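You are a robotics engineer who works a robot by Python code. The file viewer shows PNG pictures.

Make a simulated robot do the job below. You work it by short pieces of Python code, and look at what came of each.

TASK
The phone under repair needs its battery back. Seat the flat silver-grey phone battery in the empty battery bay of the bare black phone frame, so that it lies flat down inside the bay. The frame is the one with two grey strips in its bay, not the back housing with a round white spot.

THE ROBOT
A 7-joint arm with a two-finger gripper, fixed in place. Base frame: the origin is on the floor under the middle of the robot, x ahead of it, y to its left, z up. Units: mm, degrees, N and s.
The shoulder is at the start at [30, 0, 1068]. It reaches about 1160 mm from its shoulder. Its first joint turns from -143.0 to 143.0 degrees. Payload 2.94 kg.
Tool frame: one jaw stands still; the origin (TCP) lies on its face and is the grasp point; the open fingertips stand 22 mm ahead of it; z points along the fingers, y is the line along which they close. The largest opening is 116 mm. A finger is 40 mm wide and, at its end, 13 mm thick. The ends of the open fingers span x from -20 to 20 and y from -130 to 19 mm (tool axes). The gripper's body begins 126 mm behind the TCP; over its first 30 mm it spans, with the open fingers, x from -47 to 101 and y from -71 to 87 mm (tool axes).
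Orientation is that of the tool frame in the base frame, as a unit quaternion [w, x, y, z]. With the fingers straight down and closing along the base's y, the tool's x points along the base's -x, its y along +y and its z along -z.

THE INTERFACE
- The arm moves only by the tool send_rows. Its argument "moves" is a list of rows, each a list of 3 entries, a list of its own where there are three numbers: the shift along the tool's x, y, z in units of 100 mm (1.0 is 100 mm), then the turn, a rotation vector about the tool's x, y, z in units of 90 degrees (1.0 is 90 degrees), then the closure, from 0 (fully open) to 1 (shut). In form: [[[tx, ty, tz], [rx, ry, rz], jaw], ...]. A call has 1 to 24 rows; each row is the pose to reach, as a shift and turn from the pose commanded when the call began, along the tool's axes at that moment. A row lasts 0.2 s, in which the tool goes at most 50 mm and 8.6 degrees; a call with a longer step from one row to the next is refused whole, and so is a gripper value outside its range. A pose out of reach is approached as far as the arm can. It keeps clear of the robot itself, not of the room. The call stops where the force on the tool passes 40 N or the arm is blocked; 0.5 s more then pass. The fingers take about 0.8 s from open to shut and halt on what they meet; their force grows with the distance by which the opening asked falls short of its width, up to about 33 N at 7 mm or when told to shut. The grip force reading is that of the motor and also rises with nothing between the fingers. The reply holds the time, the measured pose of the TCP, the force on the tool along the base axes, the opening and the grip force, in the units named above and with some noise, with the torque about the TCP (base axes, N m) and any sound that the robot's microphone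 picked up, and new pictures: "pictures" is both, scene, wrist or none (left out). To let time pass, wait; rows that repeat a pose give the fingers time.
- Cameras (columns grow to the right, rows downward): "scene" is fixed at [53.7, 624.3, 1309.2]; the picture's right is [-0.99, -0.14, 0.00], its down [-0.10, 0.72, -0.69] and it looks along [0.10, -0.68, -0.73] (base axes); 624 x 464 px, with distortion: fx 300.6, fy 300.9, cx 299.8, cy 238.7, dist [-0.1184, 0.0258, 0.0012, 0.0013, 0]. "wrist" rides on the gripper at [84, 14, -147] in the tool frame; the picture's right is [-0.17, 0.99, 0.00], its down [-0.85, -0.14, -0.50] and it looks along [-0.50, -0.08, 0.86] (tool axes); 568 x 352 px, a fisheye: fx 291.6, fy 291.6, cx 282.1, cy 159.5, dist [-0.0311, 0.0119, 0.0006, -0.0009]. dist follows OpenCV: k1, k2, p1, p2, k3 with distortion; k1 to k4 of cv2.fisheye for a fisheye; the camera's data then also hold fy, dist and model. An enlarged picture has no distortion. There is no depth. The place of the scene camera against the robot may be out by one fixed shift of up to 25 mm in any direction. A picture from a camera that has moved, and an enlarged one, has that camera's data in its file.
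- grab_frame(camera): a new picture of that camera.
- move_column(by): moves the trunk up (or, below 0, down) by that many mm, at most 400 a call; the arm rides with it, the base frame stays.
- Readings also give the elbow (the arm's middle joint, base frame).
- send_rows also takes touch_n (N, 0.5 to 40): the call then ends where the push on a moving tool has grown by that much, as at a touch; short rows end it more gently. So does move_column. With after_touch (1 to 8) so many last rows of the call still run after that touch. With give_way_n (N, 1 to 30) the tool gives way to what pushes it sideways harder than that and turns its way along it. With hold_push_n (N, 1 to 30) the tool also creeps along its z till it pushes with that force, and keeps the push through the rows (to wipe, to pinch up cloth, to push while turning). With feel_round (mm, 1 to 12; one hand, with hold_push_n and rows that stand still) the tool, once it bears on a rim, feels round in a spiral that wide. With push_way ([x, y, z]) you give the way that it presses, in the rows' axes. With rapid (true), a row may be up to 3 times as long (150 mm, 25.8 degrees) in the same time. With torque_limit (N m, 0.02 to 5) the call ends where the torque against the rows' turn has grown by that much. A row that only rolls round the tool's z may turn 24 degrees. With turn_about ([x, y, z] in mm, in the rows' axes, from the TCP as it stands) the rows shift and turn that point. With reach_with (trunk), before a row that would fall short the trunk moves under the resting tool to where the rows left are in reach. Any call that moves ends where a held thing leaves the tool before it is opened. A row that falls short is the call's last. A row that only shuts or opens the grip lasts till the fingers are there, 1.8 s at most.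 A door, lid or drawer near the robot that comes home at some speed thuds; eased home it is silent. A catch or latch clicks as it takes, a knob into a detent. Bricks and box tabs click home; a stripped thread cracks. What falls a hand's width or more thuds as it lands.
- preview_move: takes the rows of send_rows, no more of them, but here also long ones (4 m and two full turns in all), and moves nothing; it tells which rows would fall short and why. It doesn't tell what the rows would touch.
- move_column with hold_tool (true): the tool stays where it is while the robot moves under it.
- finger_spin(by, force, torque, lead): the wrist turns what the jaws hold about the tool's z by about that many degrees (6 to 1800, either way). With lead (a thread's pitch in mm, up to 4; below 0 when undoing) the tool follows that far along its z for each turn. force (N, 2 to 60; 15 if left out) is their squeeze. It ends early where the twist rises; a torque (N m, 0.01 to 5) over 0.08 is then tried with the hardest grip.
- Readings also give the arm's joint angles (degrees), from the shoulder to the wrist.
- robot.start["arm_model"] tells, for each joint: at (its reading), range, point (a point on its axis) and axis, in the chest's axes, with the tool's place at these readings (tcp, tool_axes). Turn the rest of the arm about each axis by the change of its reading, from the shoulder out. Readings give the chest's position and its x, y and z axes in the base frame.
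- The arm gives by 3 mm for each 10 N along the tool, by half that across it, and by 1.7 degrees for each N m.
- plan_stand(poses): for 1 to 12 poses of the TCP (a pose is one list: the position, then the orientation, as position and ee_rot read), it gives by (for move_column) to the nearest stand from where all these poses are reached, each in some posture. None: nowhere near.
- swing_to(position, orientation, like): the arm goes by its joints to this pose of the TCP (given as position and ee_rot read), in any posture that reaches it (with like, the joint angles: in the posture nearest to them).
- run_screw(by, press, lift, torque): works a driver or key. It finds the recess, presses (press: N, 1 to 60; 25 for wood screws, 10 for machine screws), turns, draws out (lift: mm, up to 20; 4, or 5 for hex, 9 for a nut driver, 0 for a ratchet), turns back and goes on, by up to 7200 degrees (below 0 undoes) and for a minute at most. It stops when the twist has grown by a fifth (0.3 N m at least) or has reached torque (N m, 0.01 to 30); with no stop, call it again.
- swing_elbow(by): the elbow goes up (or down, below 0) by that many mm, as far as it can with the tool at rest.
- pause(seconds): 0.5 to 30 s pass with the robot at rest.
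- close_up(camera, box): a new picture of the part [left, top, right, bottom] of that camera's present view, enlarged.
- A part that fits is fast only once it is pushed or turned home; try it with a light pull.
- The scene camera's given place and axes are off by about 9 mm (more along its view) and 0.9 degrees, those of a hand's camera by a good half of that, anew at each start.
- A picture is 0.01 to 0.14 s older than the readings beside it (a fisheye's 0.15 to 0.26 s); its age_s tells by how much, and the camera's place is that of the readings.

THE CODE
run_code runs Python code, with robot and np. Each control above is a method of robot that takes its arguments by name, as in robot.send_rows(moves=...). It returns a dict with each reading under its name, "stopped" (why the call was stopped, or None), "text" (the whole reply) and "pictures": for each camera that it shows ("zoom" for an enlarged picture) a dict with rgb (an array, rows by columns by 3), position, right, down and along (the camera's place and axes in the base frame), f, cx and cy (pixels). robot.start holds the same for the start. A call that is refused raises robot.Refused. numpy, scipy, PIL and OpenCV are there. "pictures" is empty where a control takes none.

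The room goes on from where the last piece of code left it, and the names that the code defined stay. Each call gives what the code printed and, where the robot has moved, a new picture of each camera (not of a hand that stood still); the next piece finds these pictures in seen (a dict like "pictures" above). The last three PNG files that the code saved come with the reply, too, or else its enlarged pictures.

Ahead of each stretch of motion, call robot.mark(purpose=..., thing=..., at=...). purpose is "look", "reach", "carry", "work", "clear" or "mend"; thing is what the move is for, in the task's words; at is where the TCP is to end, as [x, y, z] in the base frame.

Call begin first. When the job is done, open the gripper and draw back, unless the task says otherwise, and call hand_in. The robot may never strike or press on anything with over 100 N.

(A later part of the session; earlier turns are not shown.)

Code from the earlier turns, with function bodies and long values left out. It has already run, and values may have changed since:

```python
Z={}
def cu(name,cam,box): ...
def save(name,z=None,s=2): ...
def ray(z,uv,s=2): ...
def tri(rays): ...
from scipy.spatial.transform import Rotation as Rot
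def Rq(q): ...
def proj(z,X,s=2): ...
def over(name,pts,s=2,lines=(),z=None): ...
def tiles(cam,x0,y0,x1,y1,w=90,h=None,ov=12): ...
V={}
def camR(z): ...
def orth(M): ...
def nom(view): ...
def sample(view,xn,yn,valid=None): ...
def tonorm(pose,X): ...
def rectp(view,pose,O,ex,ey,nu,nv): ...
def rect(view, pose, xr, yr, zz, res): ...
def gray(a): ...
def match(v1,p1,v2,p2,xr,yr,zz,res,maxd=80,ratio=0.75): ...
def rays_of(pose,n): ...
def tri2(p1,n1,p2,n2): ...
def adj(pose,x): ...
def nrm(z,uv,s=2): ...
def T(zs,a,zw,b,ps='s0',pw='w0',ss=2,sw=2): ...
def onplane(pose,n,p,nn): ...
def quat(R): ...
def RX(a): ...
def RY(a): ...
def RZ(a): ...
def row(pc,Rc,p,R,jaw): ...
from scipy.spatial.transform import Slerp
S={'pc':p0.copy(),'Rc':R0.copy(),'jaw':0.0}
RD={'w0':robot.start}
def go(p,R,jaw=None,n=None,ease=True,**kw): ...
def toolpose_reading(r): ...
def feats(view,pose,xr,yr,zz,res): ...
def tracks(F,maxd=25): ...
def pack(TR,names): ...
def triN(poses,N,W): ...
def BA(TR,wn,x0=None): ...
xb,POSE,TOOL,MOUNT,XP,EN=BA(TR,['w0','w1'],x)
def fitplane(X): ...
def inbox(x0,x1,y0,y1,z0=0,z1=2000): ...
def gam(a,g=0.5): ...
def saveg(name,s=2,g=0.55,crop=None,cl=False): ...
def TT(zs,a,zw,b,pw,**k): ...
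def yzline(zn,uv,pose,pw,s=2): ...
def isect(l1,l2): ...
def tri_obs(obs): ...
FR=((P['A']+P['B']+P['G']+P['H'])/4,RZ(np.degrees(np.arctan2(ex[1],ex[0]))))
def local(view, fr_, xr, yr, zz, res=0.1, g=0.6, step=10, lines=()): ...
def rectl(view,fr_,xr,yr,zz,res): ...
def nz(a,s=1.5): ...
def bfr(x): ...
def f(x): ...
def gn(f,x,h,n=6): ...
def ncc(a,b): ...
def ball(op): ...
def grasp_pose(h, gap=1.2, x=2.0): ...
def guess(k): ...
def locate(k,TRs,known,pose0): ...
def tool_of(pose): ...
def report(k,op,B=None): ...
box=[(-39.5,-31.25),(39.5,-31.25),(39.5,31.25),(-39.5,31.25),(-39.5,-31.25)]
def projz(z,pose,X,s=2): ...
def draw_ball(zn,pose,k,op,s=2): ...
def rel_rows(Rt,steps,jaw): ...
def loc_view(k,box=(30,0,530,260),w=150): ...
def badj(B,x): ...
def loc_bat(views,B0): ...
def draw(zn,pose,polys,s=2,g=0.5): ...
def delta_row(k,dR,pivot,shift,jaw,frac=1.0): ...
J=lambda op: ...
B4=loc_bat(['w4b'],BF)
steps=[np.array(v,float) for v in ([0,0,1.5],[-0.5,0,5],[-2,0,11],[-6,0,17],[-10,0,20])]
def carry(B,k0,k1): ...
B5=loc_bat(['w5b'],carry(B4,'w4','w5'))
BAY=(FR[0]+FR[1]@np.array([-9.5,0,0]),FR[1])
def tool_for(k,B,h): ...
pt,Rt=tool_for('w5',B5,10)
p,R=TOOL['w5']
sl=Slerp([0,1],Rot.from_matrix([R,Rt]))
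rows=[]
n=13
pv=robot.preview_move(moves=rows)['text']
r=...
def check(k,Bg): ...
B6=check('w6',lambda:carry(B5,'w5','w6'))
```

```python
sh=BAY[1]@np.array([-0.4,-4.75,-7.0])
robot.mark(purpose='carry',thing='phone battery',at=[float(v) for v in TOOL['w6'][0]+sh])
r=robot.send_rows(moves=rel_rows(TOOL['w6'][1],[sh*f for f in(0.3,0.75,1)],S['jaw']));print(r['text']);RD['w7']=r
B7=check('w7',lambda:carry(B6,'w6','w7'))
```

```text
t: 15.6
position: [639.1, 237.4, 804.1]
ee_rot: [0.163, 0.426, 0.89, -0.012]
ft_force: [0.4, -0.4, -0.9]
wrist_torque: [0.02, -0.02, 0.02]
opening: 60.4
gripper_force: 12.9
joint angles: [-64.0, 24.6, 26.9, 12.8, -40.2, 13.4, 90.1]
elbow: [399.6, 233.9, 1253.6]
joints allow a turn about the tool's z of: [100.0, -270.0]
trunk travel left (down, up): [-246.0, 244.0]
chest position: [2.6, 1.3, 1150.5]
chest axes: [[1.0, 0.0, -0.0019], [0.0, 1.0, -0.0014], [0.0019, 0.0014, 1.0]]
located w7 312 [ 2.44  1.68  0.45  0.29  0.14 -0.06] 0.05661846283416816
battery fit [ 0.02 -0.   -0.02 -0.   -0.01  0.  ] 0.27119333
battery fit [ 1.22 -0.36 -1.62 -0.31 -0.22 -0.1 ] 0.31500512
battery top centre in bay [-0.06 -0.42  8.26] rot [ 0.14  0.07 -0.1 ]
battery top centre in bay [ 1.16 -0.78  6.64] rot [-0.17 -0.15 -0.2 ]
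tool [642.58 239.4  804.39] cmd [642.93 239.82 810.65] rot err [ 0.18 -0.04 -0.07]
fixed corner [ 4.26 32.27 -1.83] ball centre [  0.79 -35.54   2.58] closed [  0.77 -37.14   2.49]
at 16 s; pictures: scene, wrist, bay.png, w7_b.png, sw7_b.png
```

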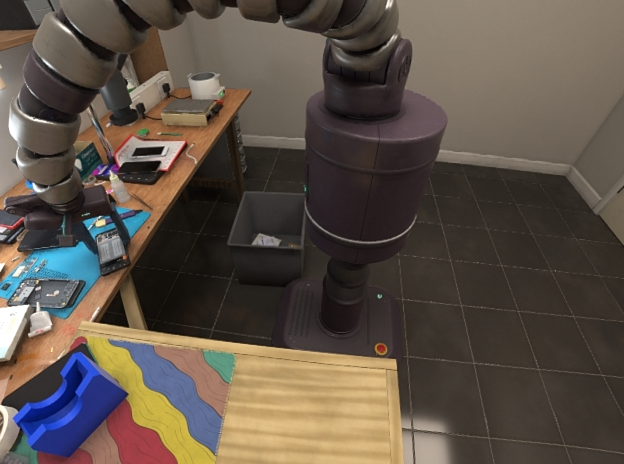

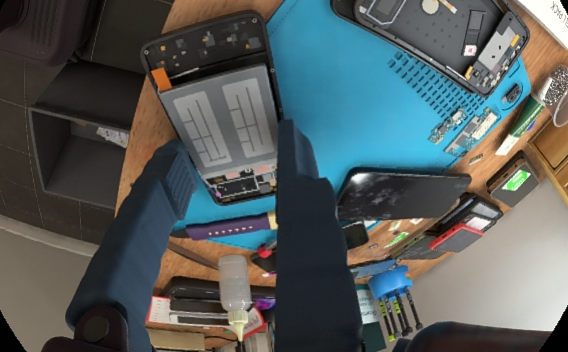

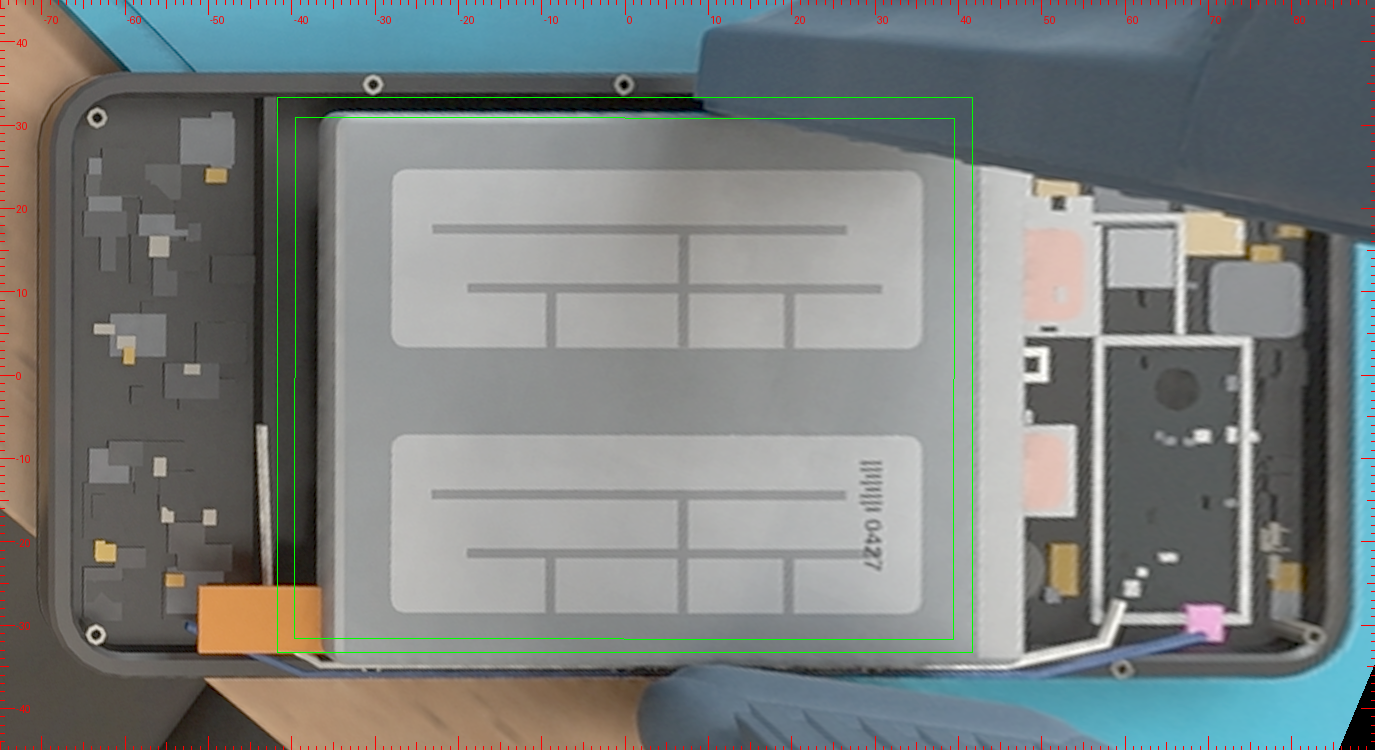

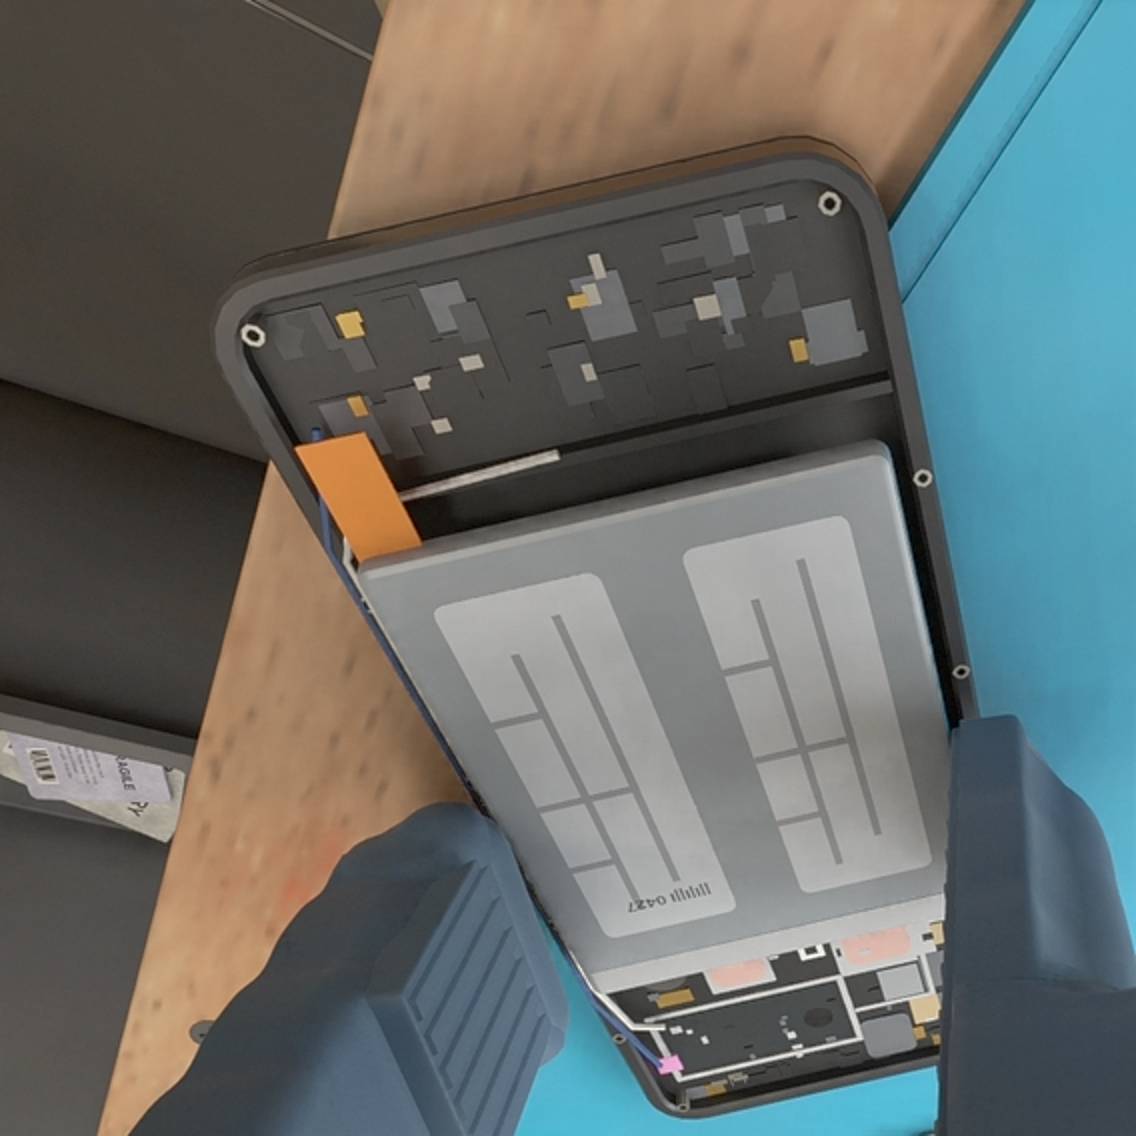

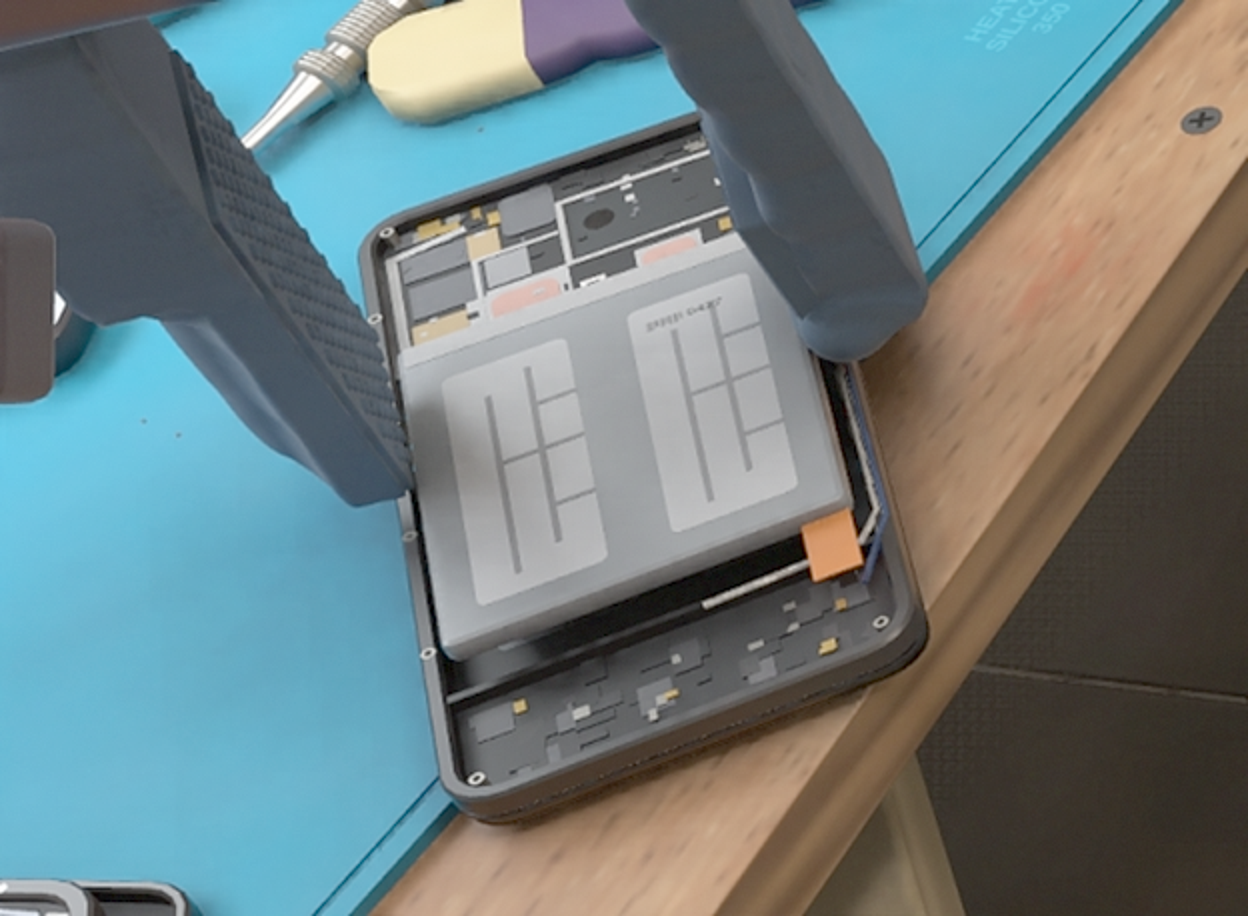

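```python
dz=[1,2,2.8,3.4,3.9,4.4,4.9,5.4,5.9,6.4,6.9]
steps=[BAY[1]@np.array([-0.15*min(1,z/2),0.7*min(1,z/2),-z]) for z in dz]
robot.mark(purpose='carry',thing='phone battery',at=[float(v) for v in TOOL['w7'][0]+steps[5]])
r=robot.send_rows(moves=rel_rows(TOOL['w7'][1],steps,S['jaw']),touch_n=1.8);print(r['text']);RD['w8']=r
B8=check('w8',lambda:carry(B7,'w7','w8'))
```

```text
t: 17.3
position: [640.4, 237.5, 799.8]
ee_rot: [0.163, 0.425, 0.89, -0.012]
ft_force: [-1.0, -1.0, 0.7]
wrist_torque: [-0.06, 0.03, 0.06]
opening: 60.4
gripper_force: 12.2
joint angles: [-63.6, 24.8, 26.5, 12.7, -39.5, 13.4, 90.0]
elbow: [402.8, 233.5, 1248.0]
joints allow a turn about the tool's z of: [100.0, -270.0]
trunk travel left (down, up): [-245.0, 245.0]
chest position: [2.6, 1.3, 1150.5]
chest axes: [[1.0, 0.0, -0.0019], [0.0, 1.0, -0.0014], [0.0019, 0.0014, 1.0]]
stopped in row 6: the force on the tool changed by as much as was asked; the commanded pose now lies on the row's line, as far along as the tool got
located w8 335 [ 0.63 -0.12  2.44  0.32  0.11 -0.15] 0.059169334136632834
battery fit [-0.01  0.    0.01  0.01  0.    0.  ] 0.27077025
battery fit [-0.46  0.14  0.41 -0.19  0.12  0.  ] 0.2893341
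battery top centre in bay [-0.92 -1.53  4.57] rot [ 0.09  0.13 -0.08]
battery top centre in bay [-1.38 -1.39  4.98] rot [-0.1   0.25 -0.08]
tool [641.22 239.35 800.64] cmd [642.93 239.82 810.65] rot err [ 0.19  0.05 -0.05]
fixed corner [ 4.27 32.27 -1.86] ball centre [  0.8  -35.54   2.57] closed [  0.78 -37.14   2.49]
at 17 s; pictures: scene, wrist, bay.png, w8_b.png, sw8_b.png
```

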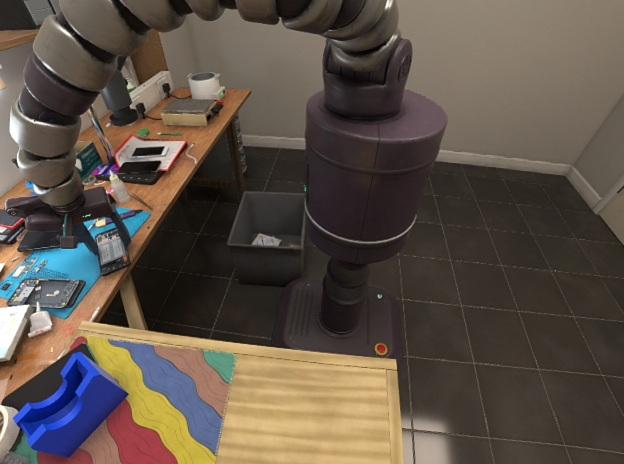

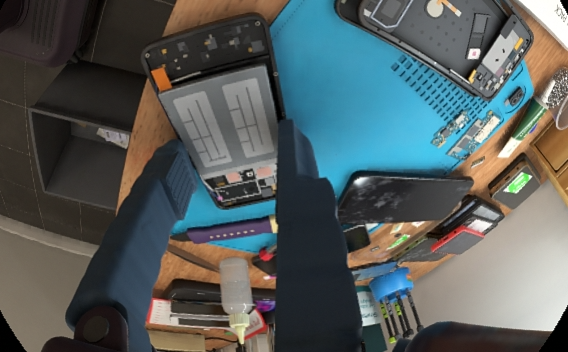

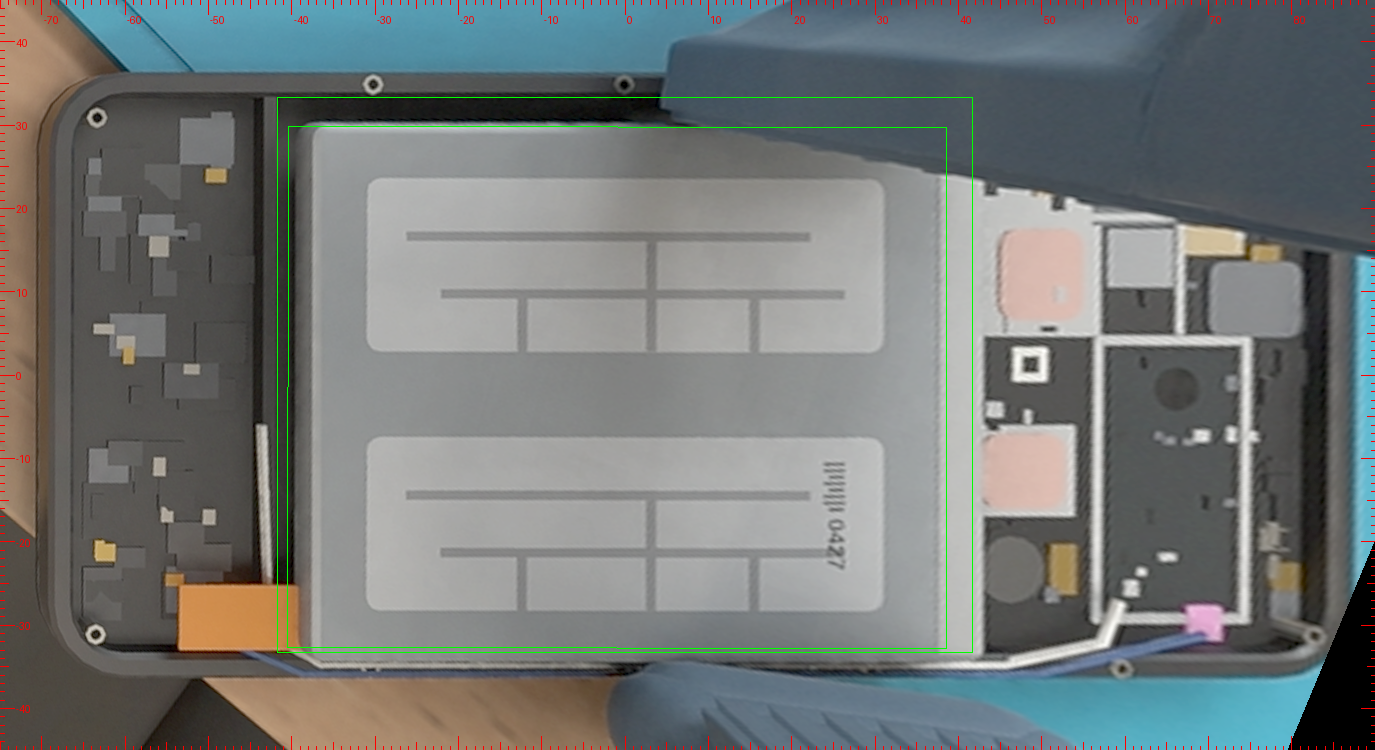

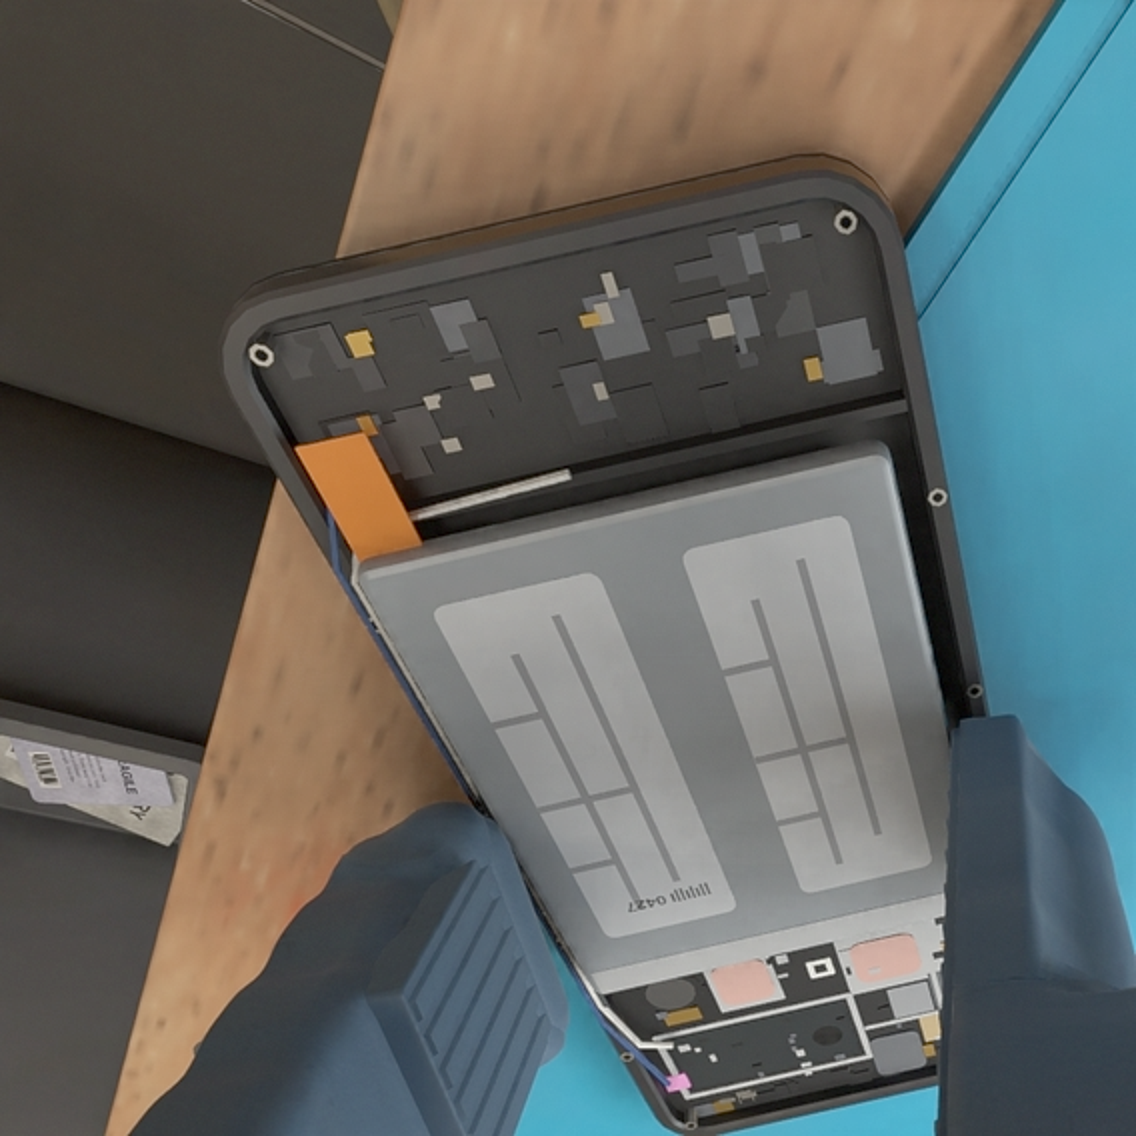

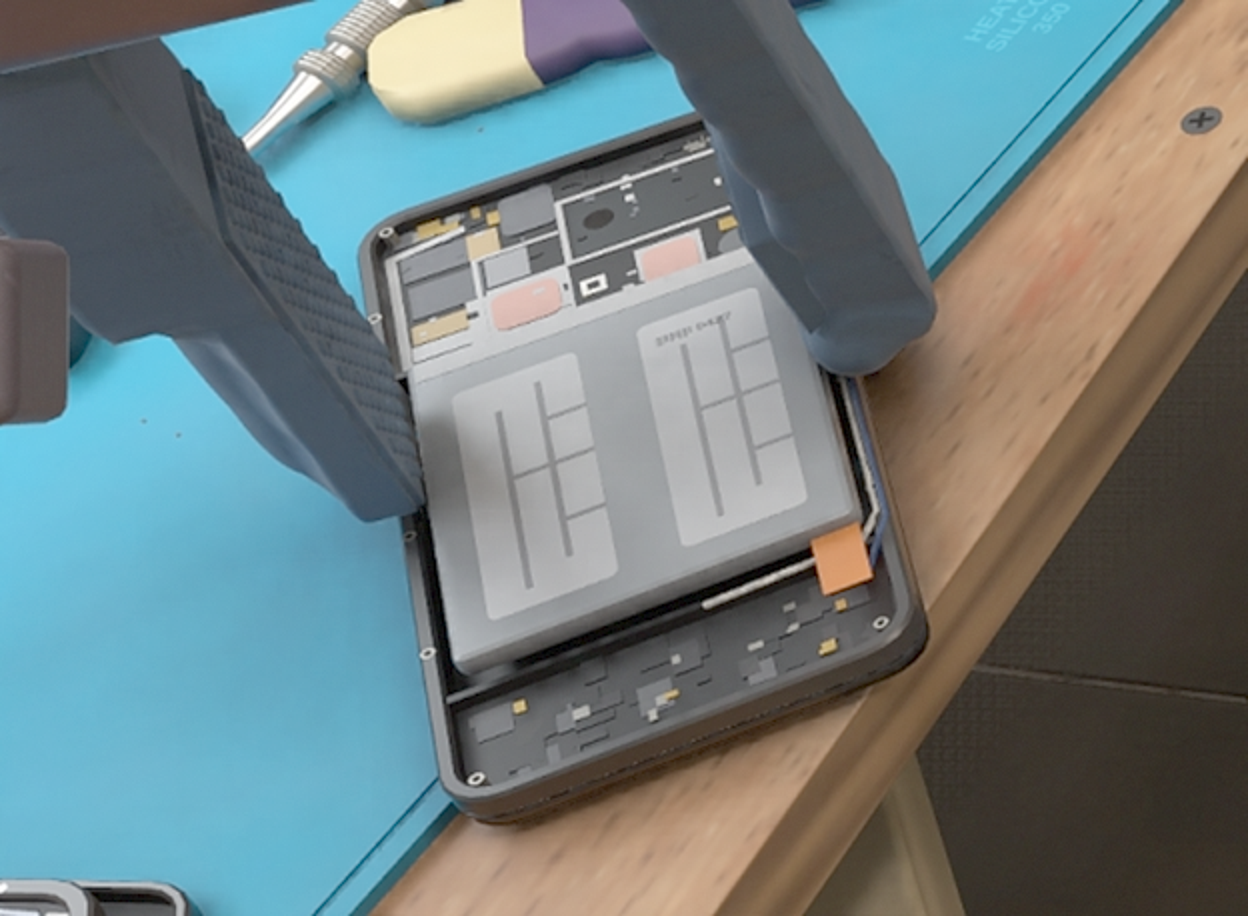

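```python
p,R=TOOL['w8'];piv=B8[0]+B8[1]@np.array([0,-35,-4.5]);dR=BAY[1]@np.array([-1.0,0,0])
rows=[delta_row('w8',dR*f,piv,BAY[1]@np.array(s),S['jaw']) for f,s in ((0.2,(0.2,0.6,0.5)),(0.7,(0.5,1.8,0.5)),(1,(0.5,1.8,0.15)))]
robot.mark(purpose='carry',thing='phone battery',at=[float(v) for v in p+BAY[1]@np.array([0.5,2.3,-1.0])])
r=robot.send_rows(moves=rows);print(r['text']);RD['w9']=r
B9=check('w9',lambda:carry(B8,'w8','w9'))
```

```text
t: 18.2
position: [641.3, 240.6, 800.1]
ee_rot: [0.158, 0.424, 0.891, -0.019]
ft_force: [0.8, 0.1, 0.4]
wrist_torque: [-0.02, 0.02, -0.03]
opening: 60.4
gripper_force: 11.8
joint angles: [-61.7, 25.2, 24.8, 12.4, -36.5, 14.0, 88.7]
elbow: [405.3, 233.8, 1247.6]
joints allow a turn about the tool's z of: [100.0, -270.0]
trunk travel left (down, up): [-245.0, 245.0]
chest position: [2.7, 1.4, 1150.5]
chest axes: [[1.0, 0.0001, -0.002], [-0.0001, 1.0, -0.0015], [0.002, 0.0015, 1.0]]
located w9 325 [ 1.14  0.44  1.15  0.33  0.18 -0.05] 0.05953784774459514
battery fit [ 0.01  0.   -0.02 -0.01 -0.02 -0.  ] 0.26786482
battery fit [-1.15  0.35  1.37 -0.08  0.32  0.06] 0.32184032
battery top centre in bay [-0.75  0.57  4.19] rot [-0.93  0.31 -0.11]
battery top centre in bay [-1.89  0.95  5.55] rot [-1.01  0.63 -0.05]
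tool [643.35 240.78 799.73] cmd [642.93 239.82 810.65] rot err [-0.3   0.95 -0.08]
fixed corner [ 4.26 32.26 -1.83] ball centre [  0.8  -35.54   2.58] closed [  0.77 -37.14   2.5 ]
at 18 s; pictures: scene, wrist, bay.png, w9_b.png, sw9_b.png
```

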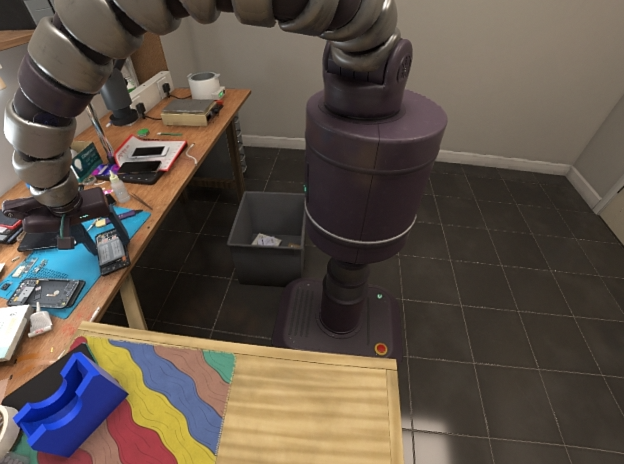

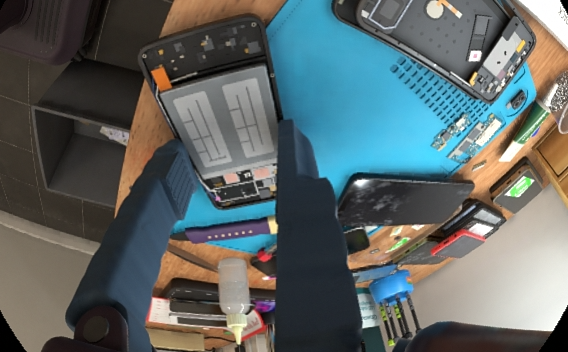

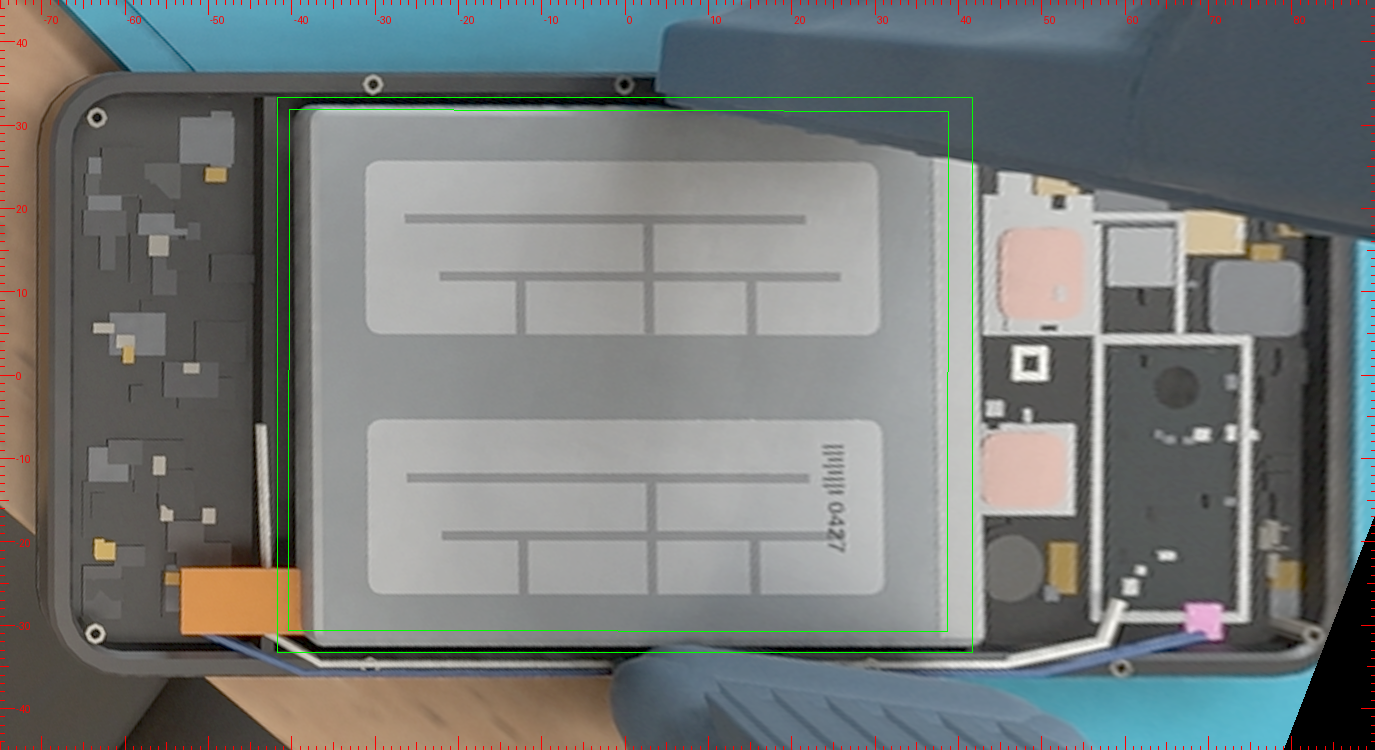

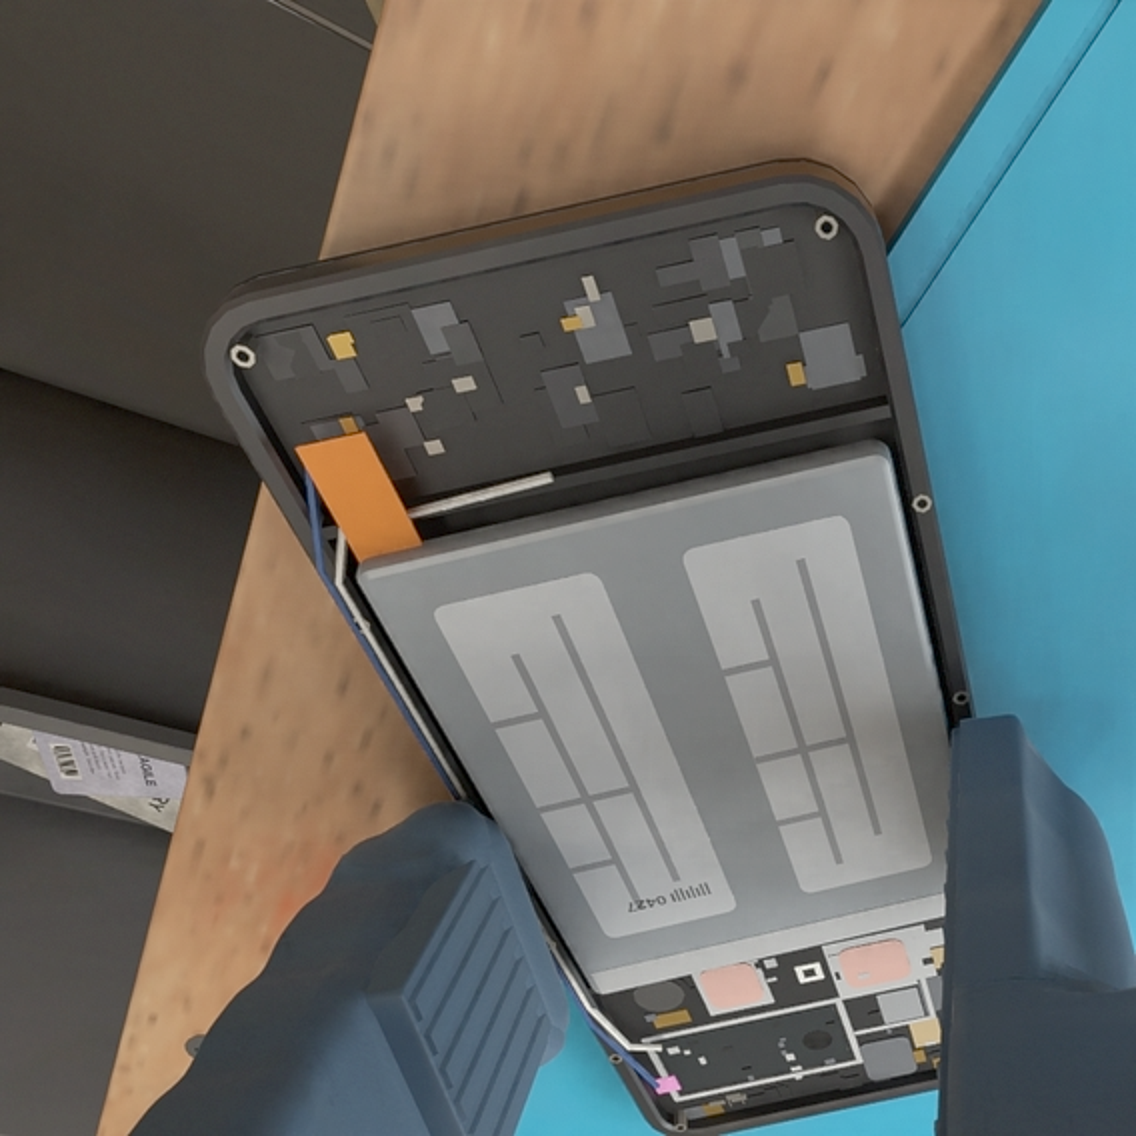

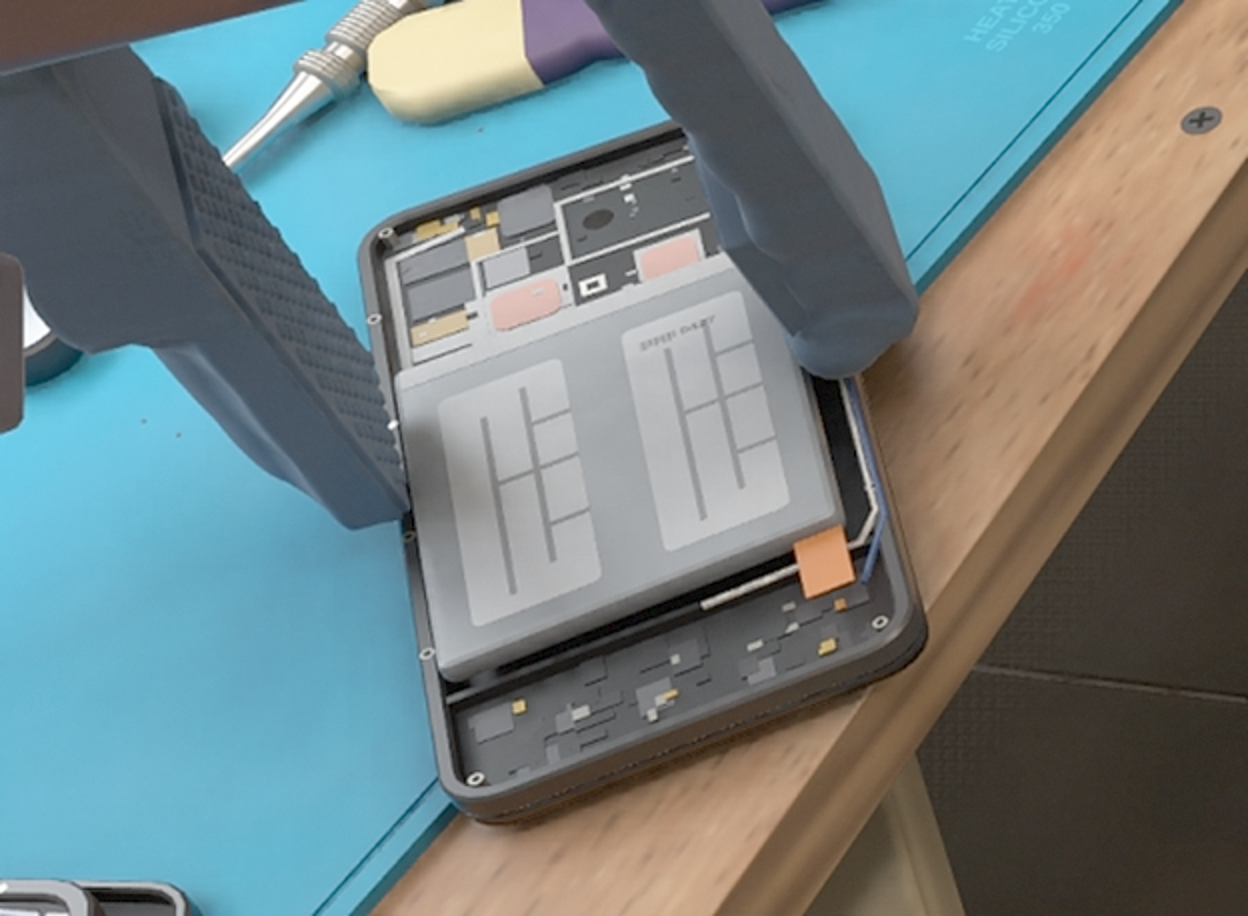

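```python
p,R=TOOL['w9']
rows=rel_rows(R,[[0,0,0]],J(64))+rel_rows(R,[[0,0,0]],J(64))
for d,op in (((0,0.3,2),64),((0,0.5,8),68),((0,0.5,16),72),((0,0.5,20),76)):
    rows+=rel_rows(R,[BAY[1]@np.array(d)],J(op))
robot.mark(purpose='clear',thing='phone battery',at=[float(v) for v in p+[0,0,20]])
r=robot.send_rows(moves=rows);print(r['text']);RD['w10']=r;S['jaw']=J(76)
B10=check('w10',(BAY[0]+BAY[1]@np.array([-0.7,0.3,-0.2]),BAY[1]))
```

```text
t: 20.1
position: [642.2, 239.8, 817.6]
ee_rot: [0.158, 0.424, 0.892, -0.021]
ft_force: [-0.8, -0.8, -1.1]
wrist_torque: [-0.04, -0.02, -0.03]
opening: 76.0
gripper_force: 0.1
joint angles: [-62.1, 24.3, 25.2, 12.5, -38.6, 14.6, 89.0]
elbow: [402.9, 231.6, 1264.5]
joints allow a turn about the tool's z of: [100.0, -270.0]
trunk travel left (down, up): [-245.0, 245.0]
chest position: [2.6, 1.3, 1150.5]
chest axes: [[1.0, 0.0, -0.002], [0.0, 1.0, -0.0014], [0.002, 0.0014, 1.0]]
located w10 425 [1.02 0.56 0.97 0.29 0.06 0.04] 0.057914309000386965
battery fit [ 0.31  0.6  -0.46  0.42 -0.12 -0.24] 0.22162385
battery fit [-0.45  0.16  0.57 -0.16  0.18 -0.  ] 0.23356976
battery top centre in bay [-0.39  0.9  -0.66] rot [ 0.42 -0.12 -0.24]
battery top centre in bay [-0.85  1.06 -0.08] rot [ 0.26  0.06 -0.24]
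tool [644.23 241.58 819.2 ] cmd [642.93 239.82 810.65] rot err [-0.48  0.99  0.03]
fixed corner [ 3.86 33.17 21.67] ball centre [  0.29 -50.22  28.26] closed [  0.69 -36.12  27.84]
at 20 s; pictures: scene, wrist, bay.png, w10_b.png, sw10_b.png
```

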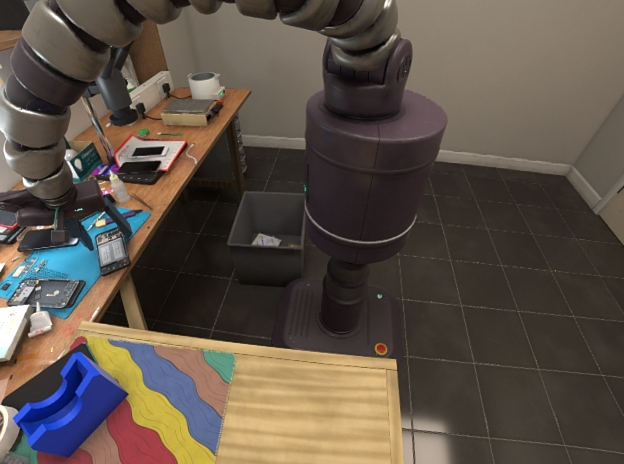

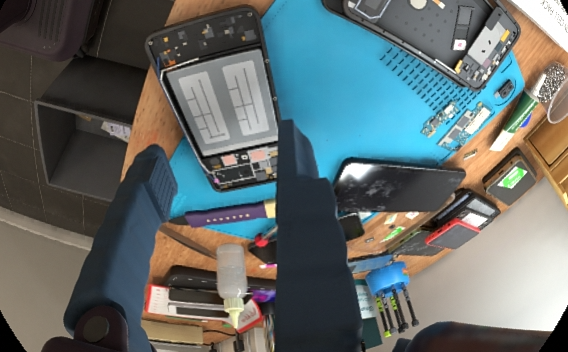

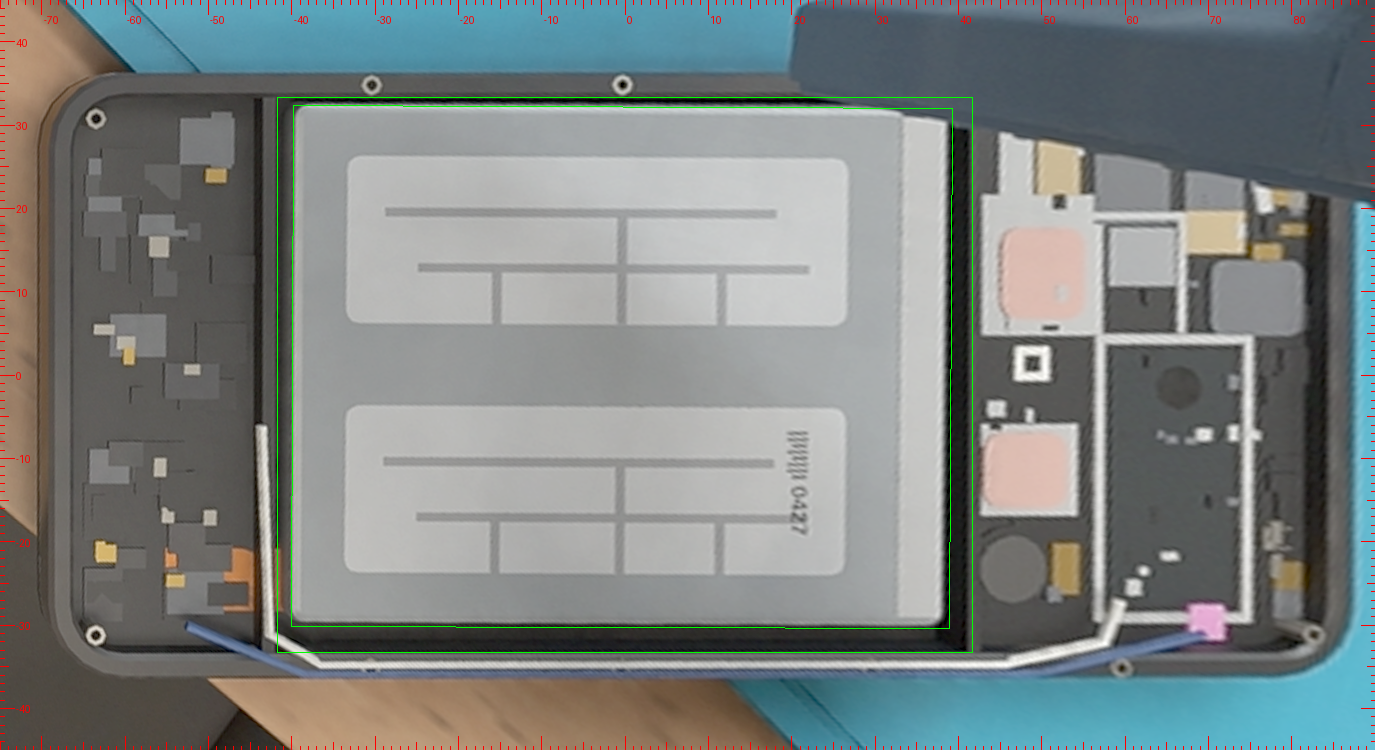

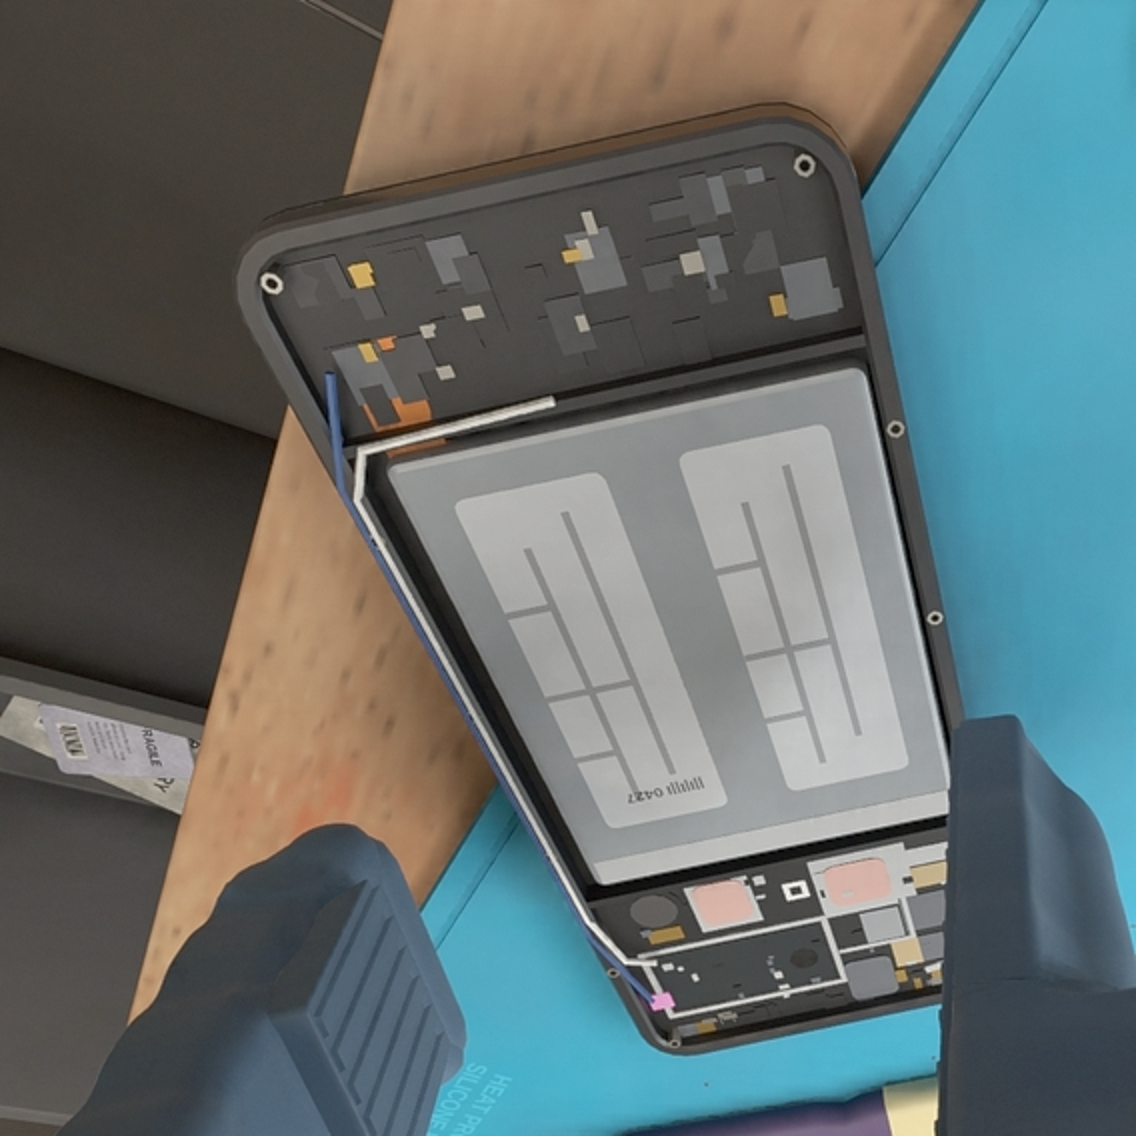

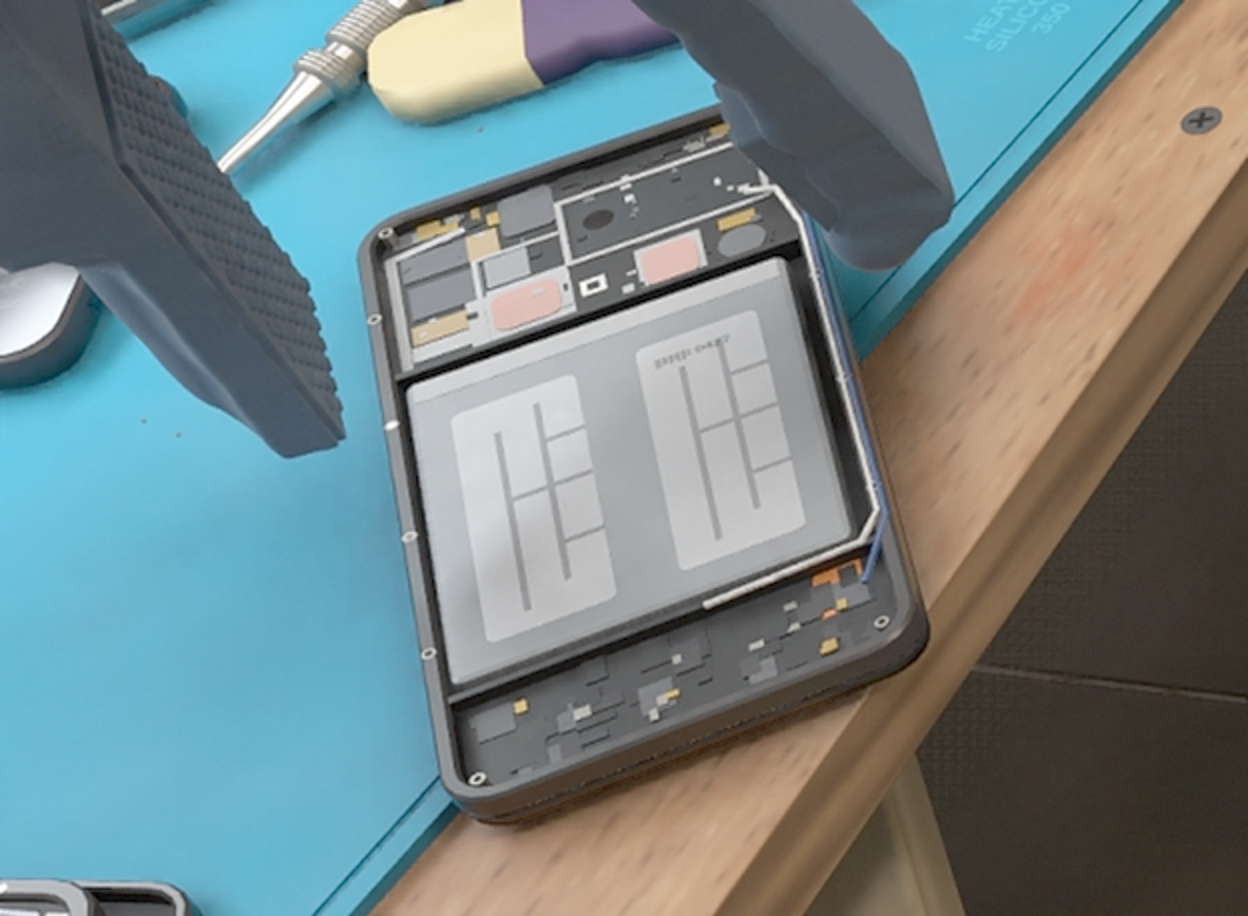

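```python
p,R=TOOL['w10'];d=np.array([-35,25,110.]);rows=[]
for i in range(1,6):
    t=i/5;rows+=rel_rows(R,[d*t*t*(3-2*t)],S['jaw']*(1-t))
robot.mark(purpose='clear',thing='phone battery',at=[float(v) for v in p+d])
r=robot.send_rows(moves=rows);print(r['text'])
cu('end_s','scene',[0,180,160,330]);save('end_s')
cu('end_w','wrist',[150,0,310,150]);save('end_w',s=1.5)
```

```text
t: 21.6
position: [606.4, 265.3, 927.7]
ee_rot: [0.161, 0.422, 0.892, -0.021]
ft_force: [0.0, 0.2, 0.7]
wrist_torque: [0.02, 0.02, 0.0]
opening: 115.8
gripper_force: 0.0
joint angles: [-69.7, 17.6, 29.5, 14.0, -57.7, 18.6, 98.4]
elbow: [371.2, 213.8, 1351.5]
joints allow a turn about the tool's z of: [80.0, -270.0]
trunk travel left (down, up): [-245.0, 245.0]
chest position: [2.4, 1.6, 1150.9]
chest axes: [[1.0, -0.0001, -0.0018], [0.0001, 1.0, -0.0014], [0.0018, 0.0014, 1.0]]
at 22 s; pictures: scene, wrist, end_s.png, end_w.png
```

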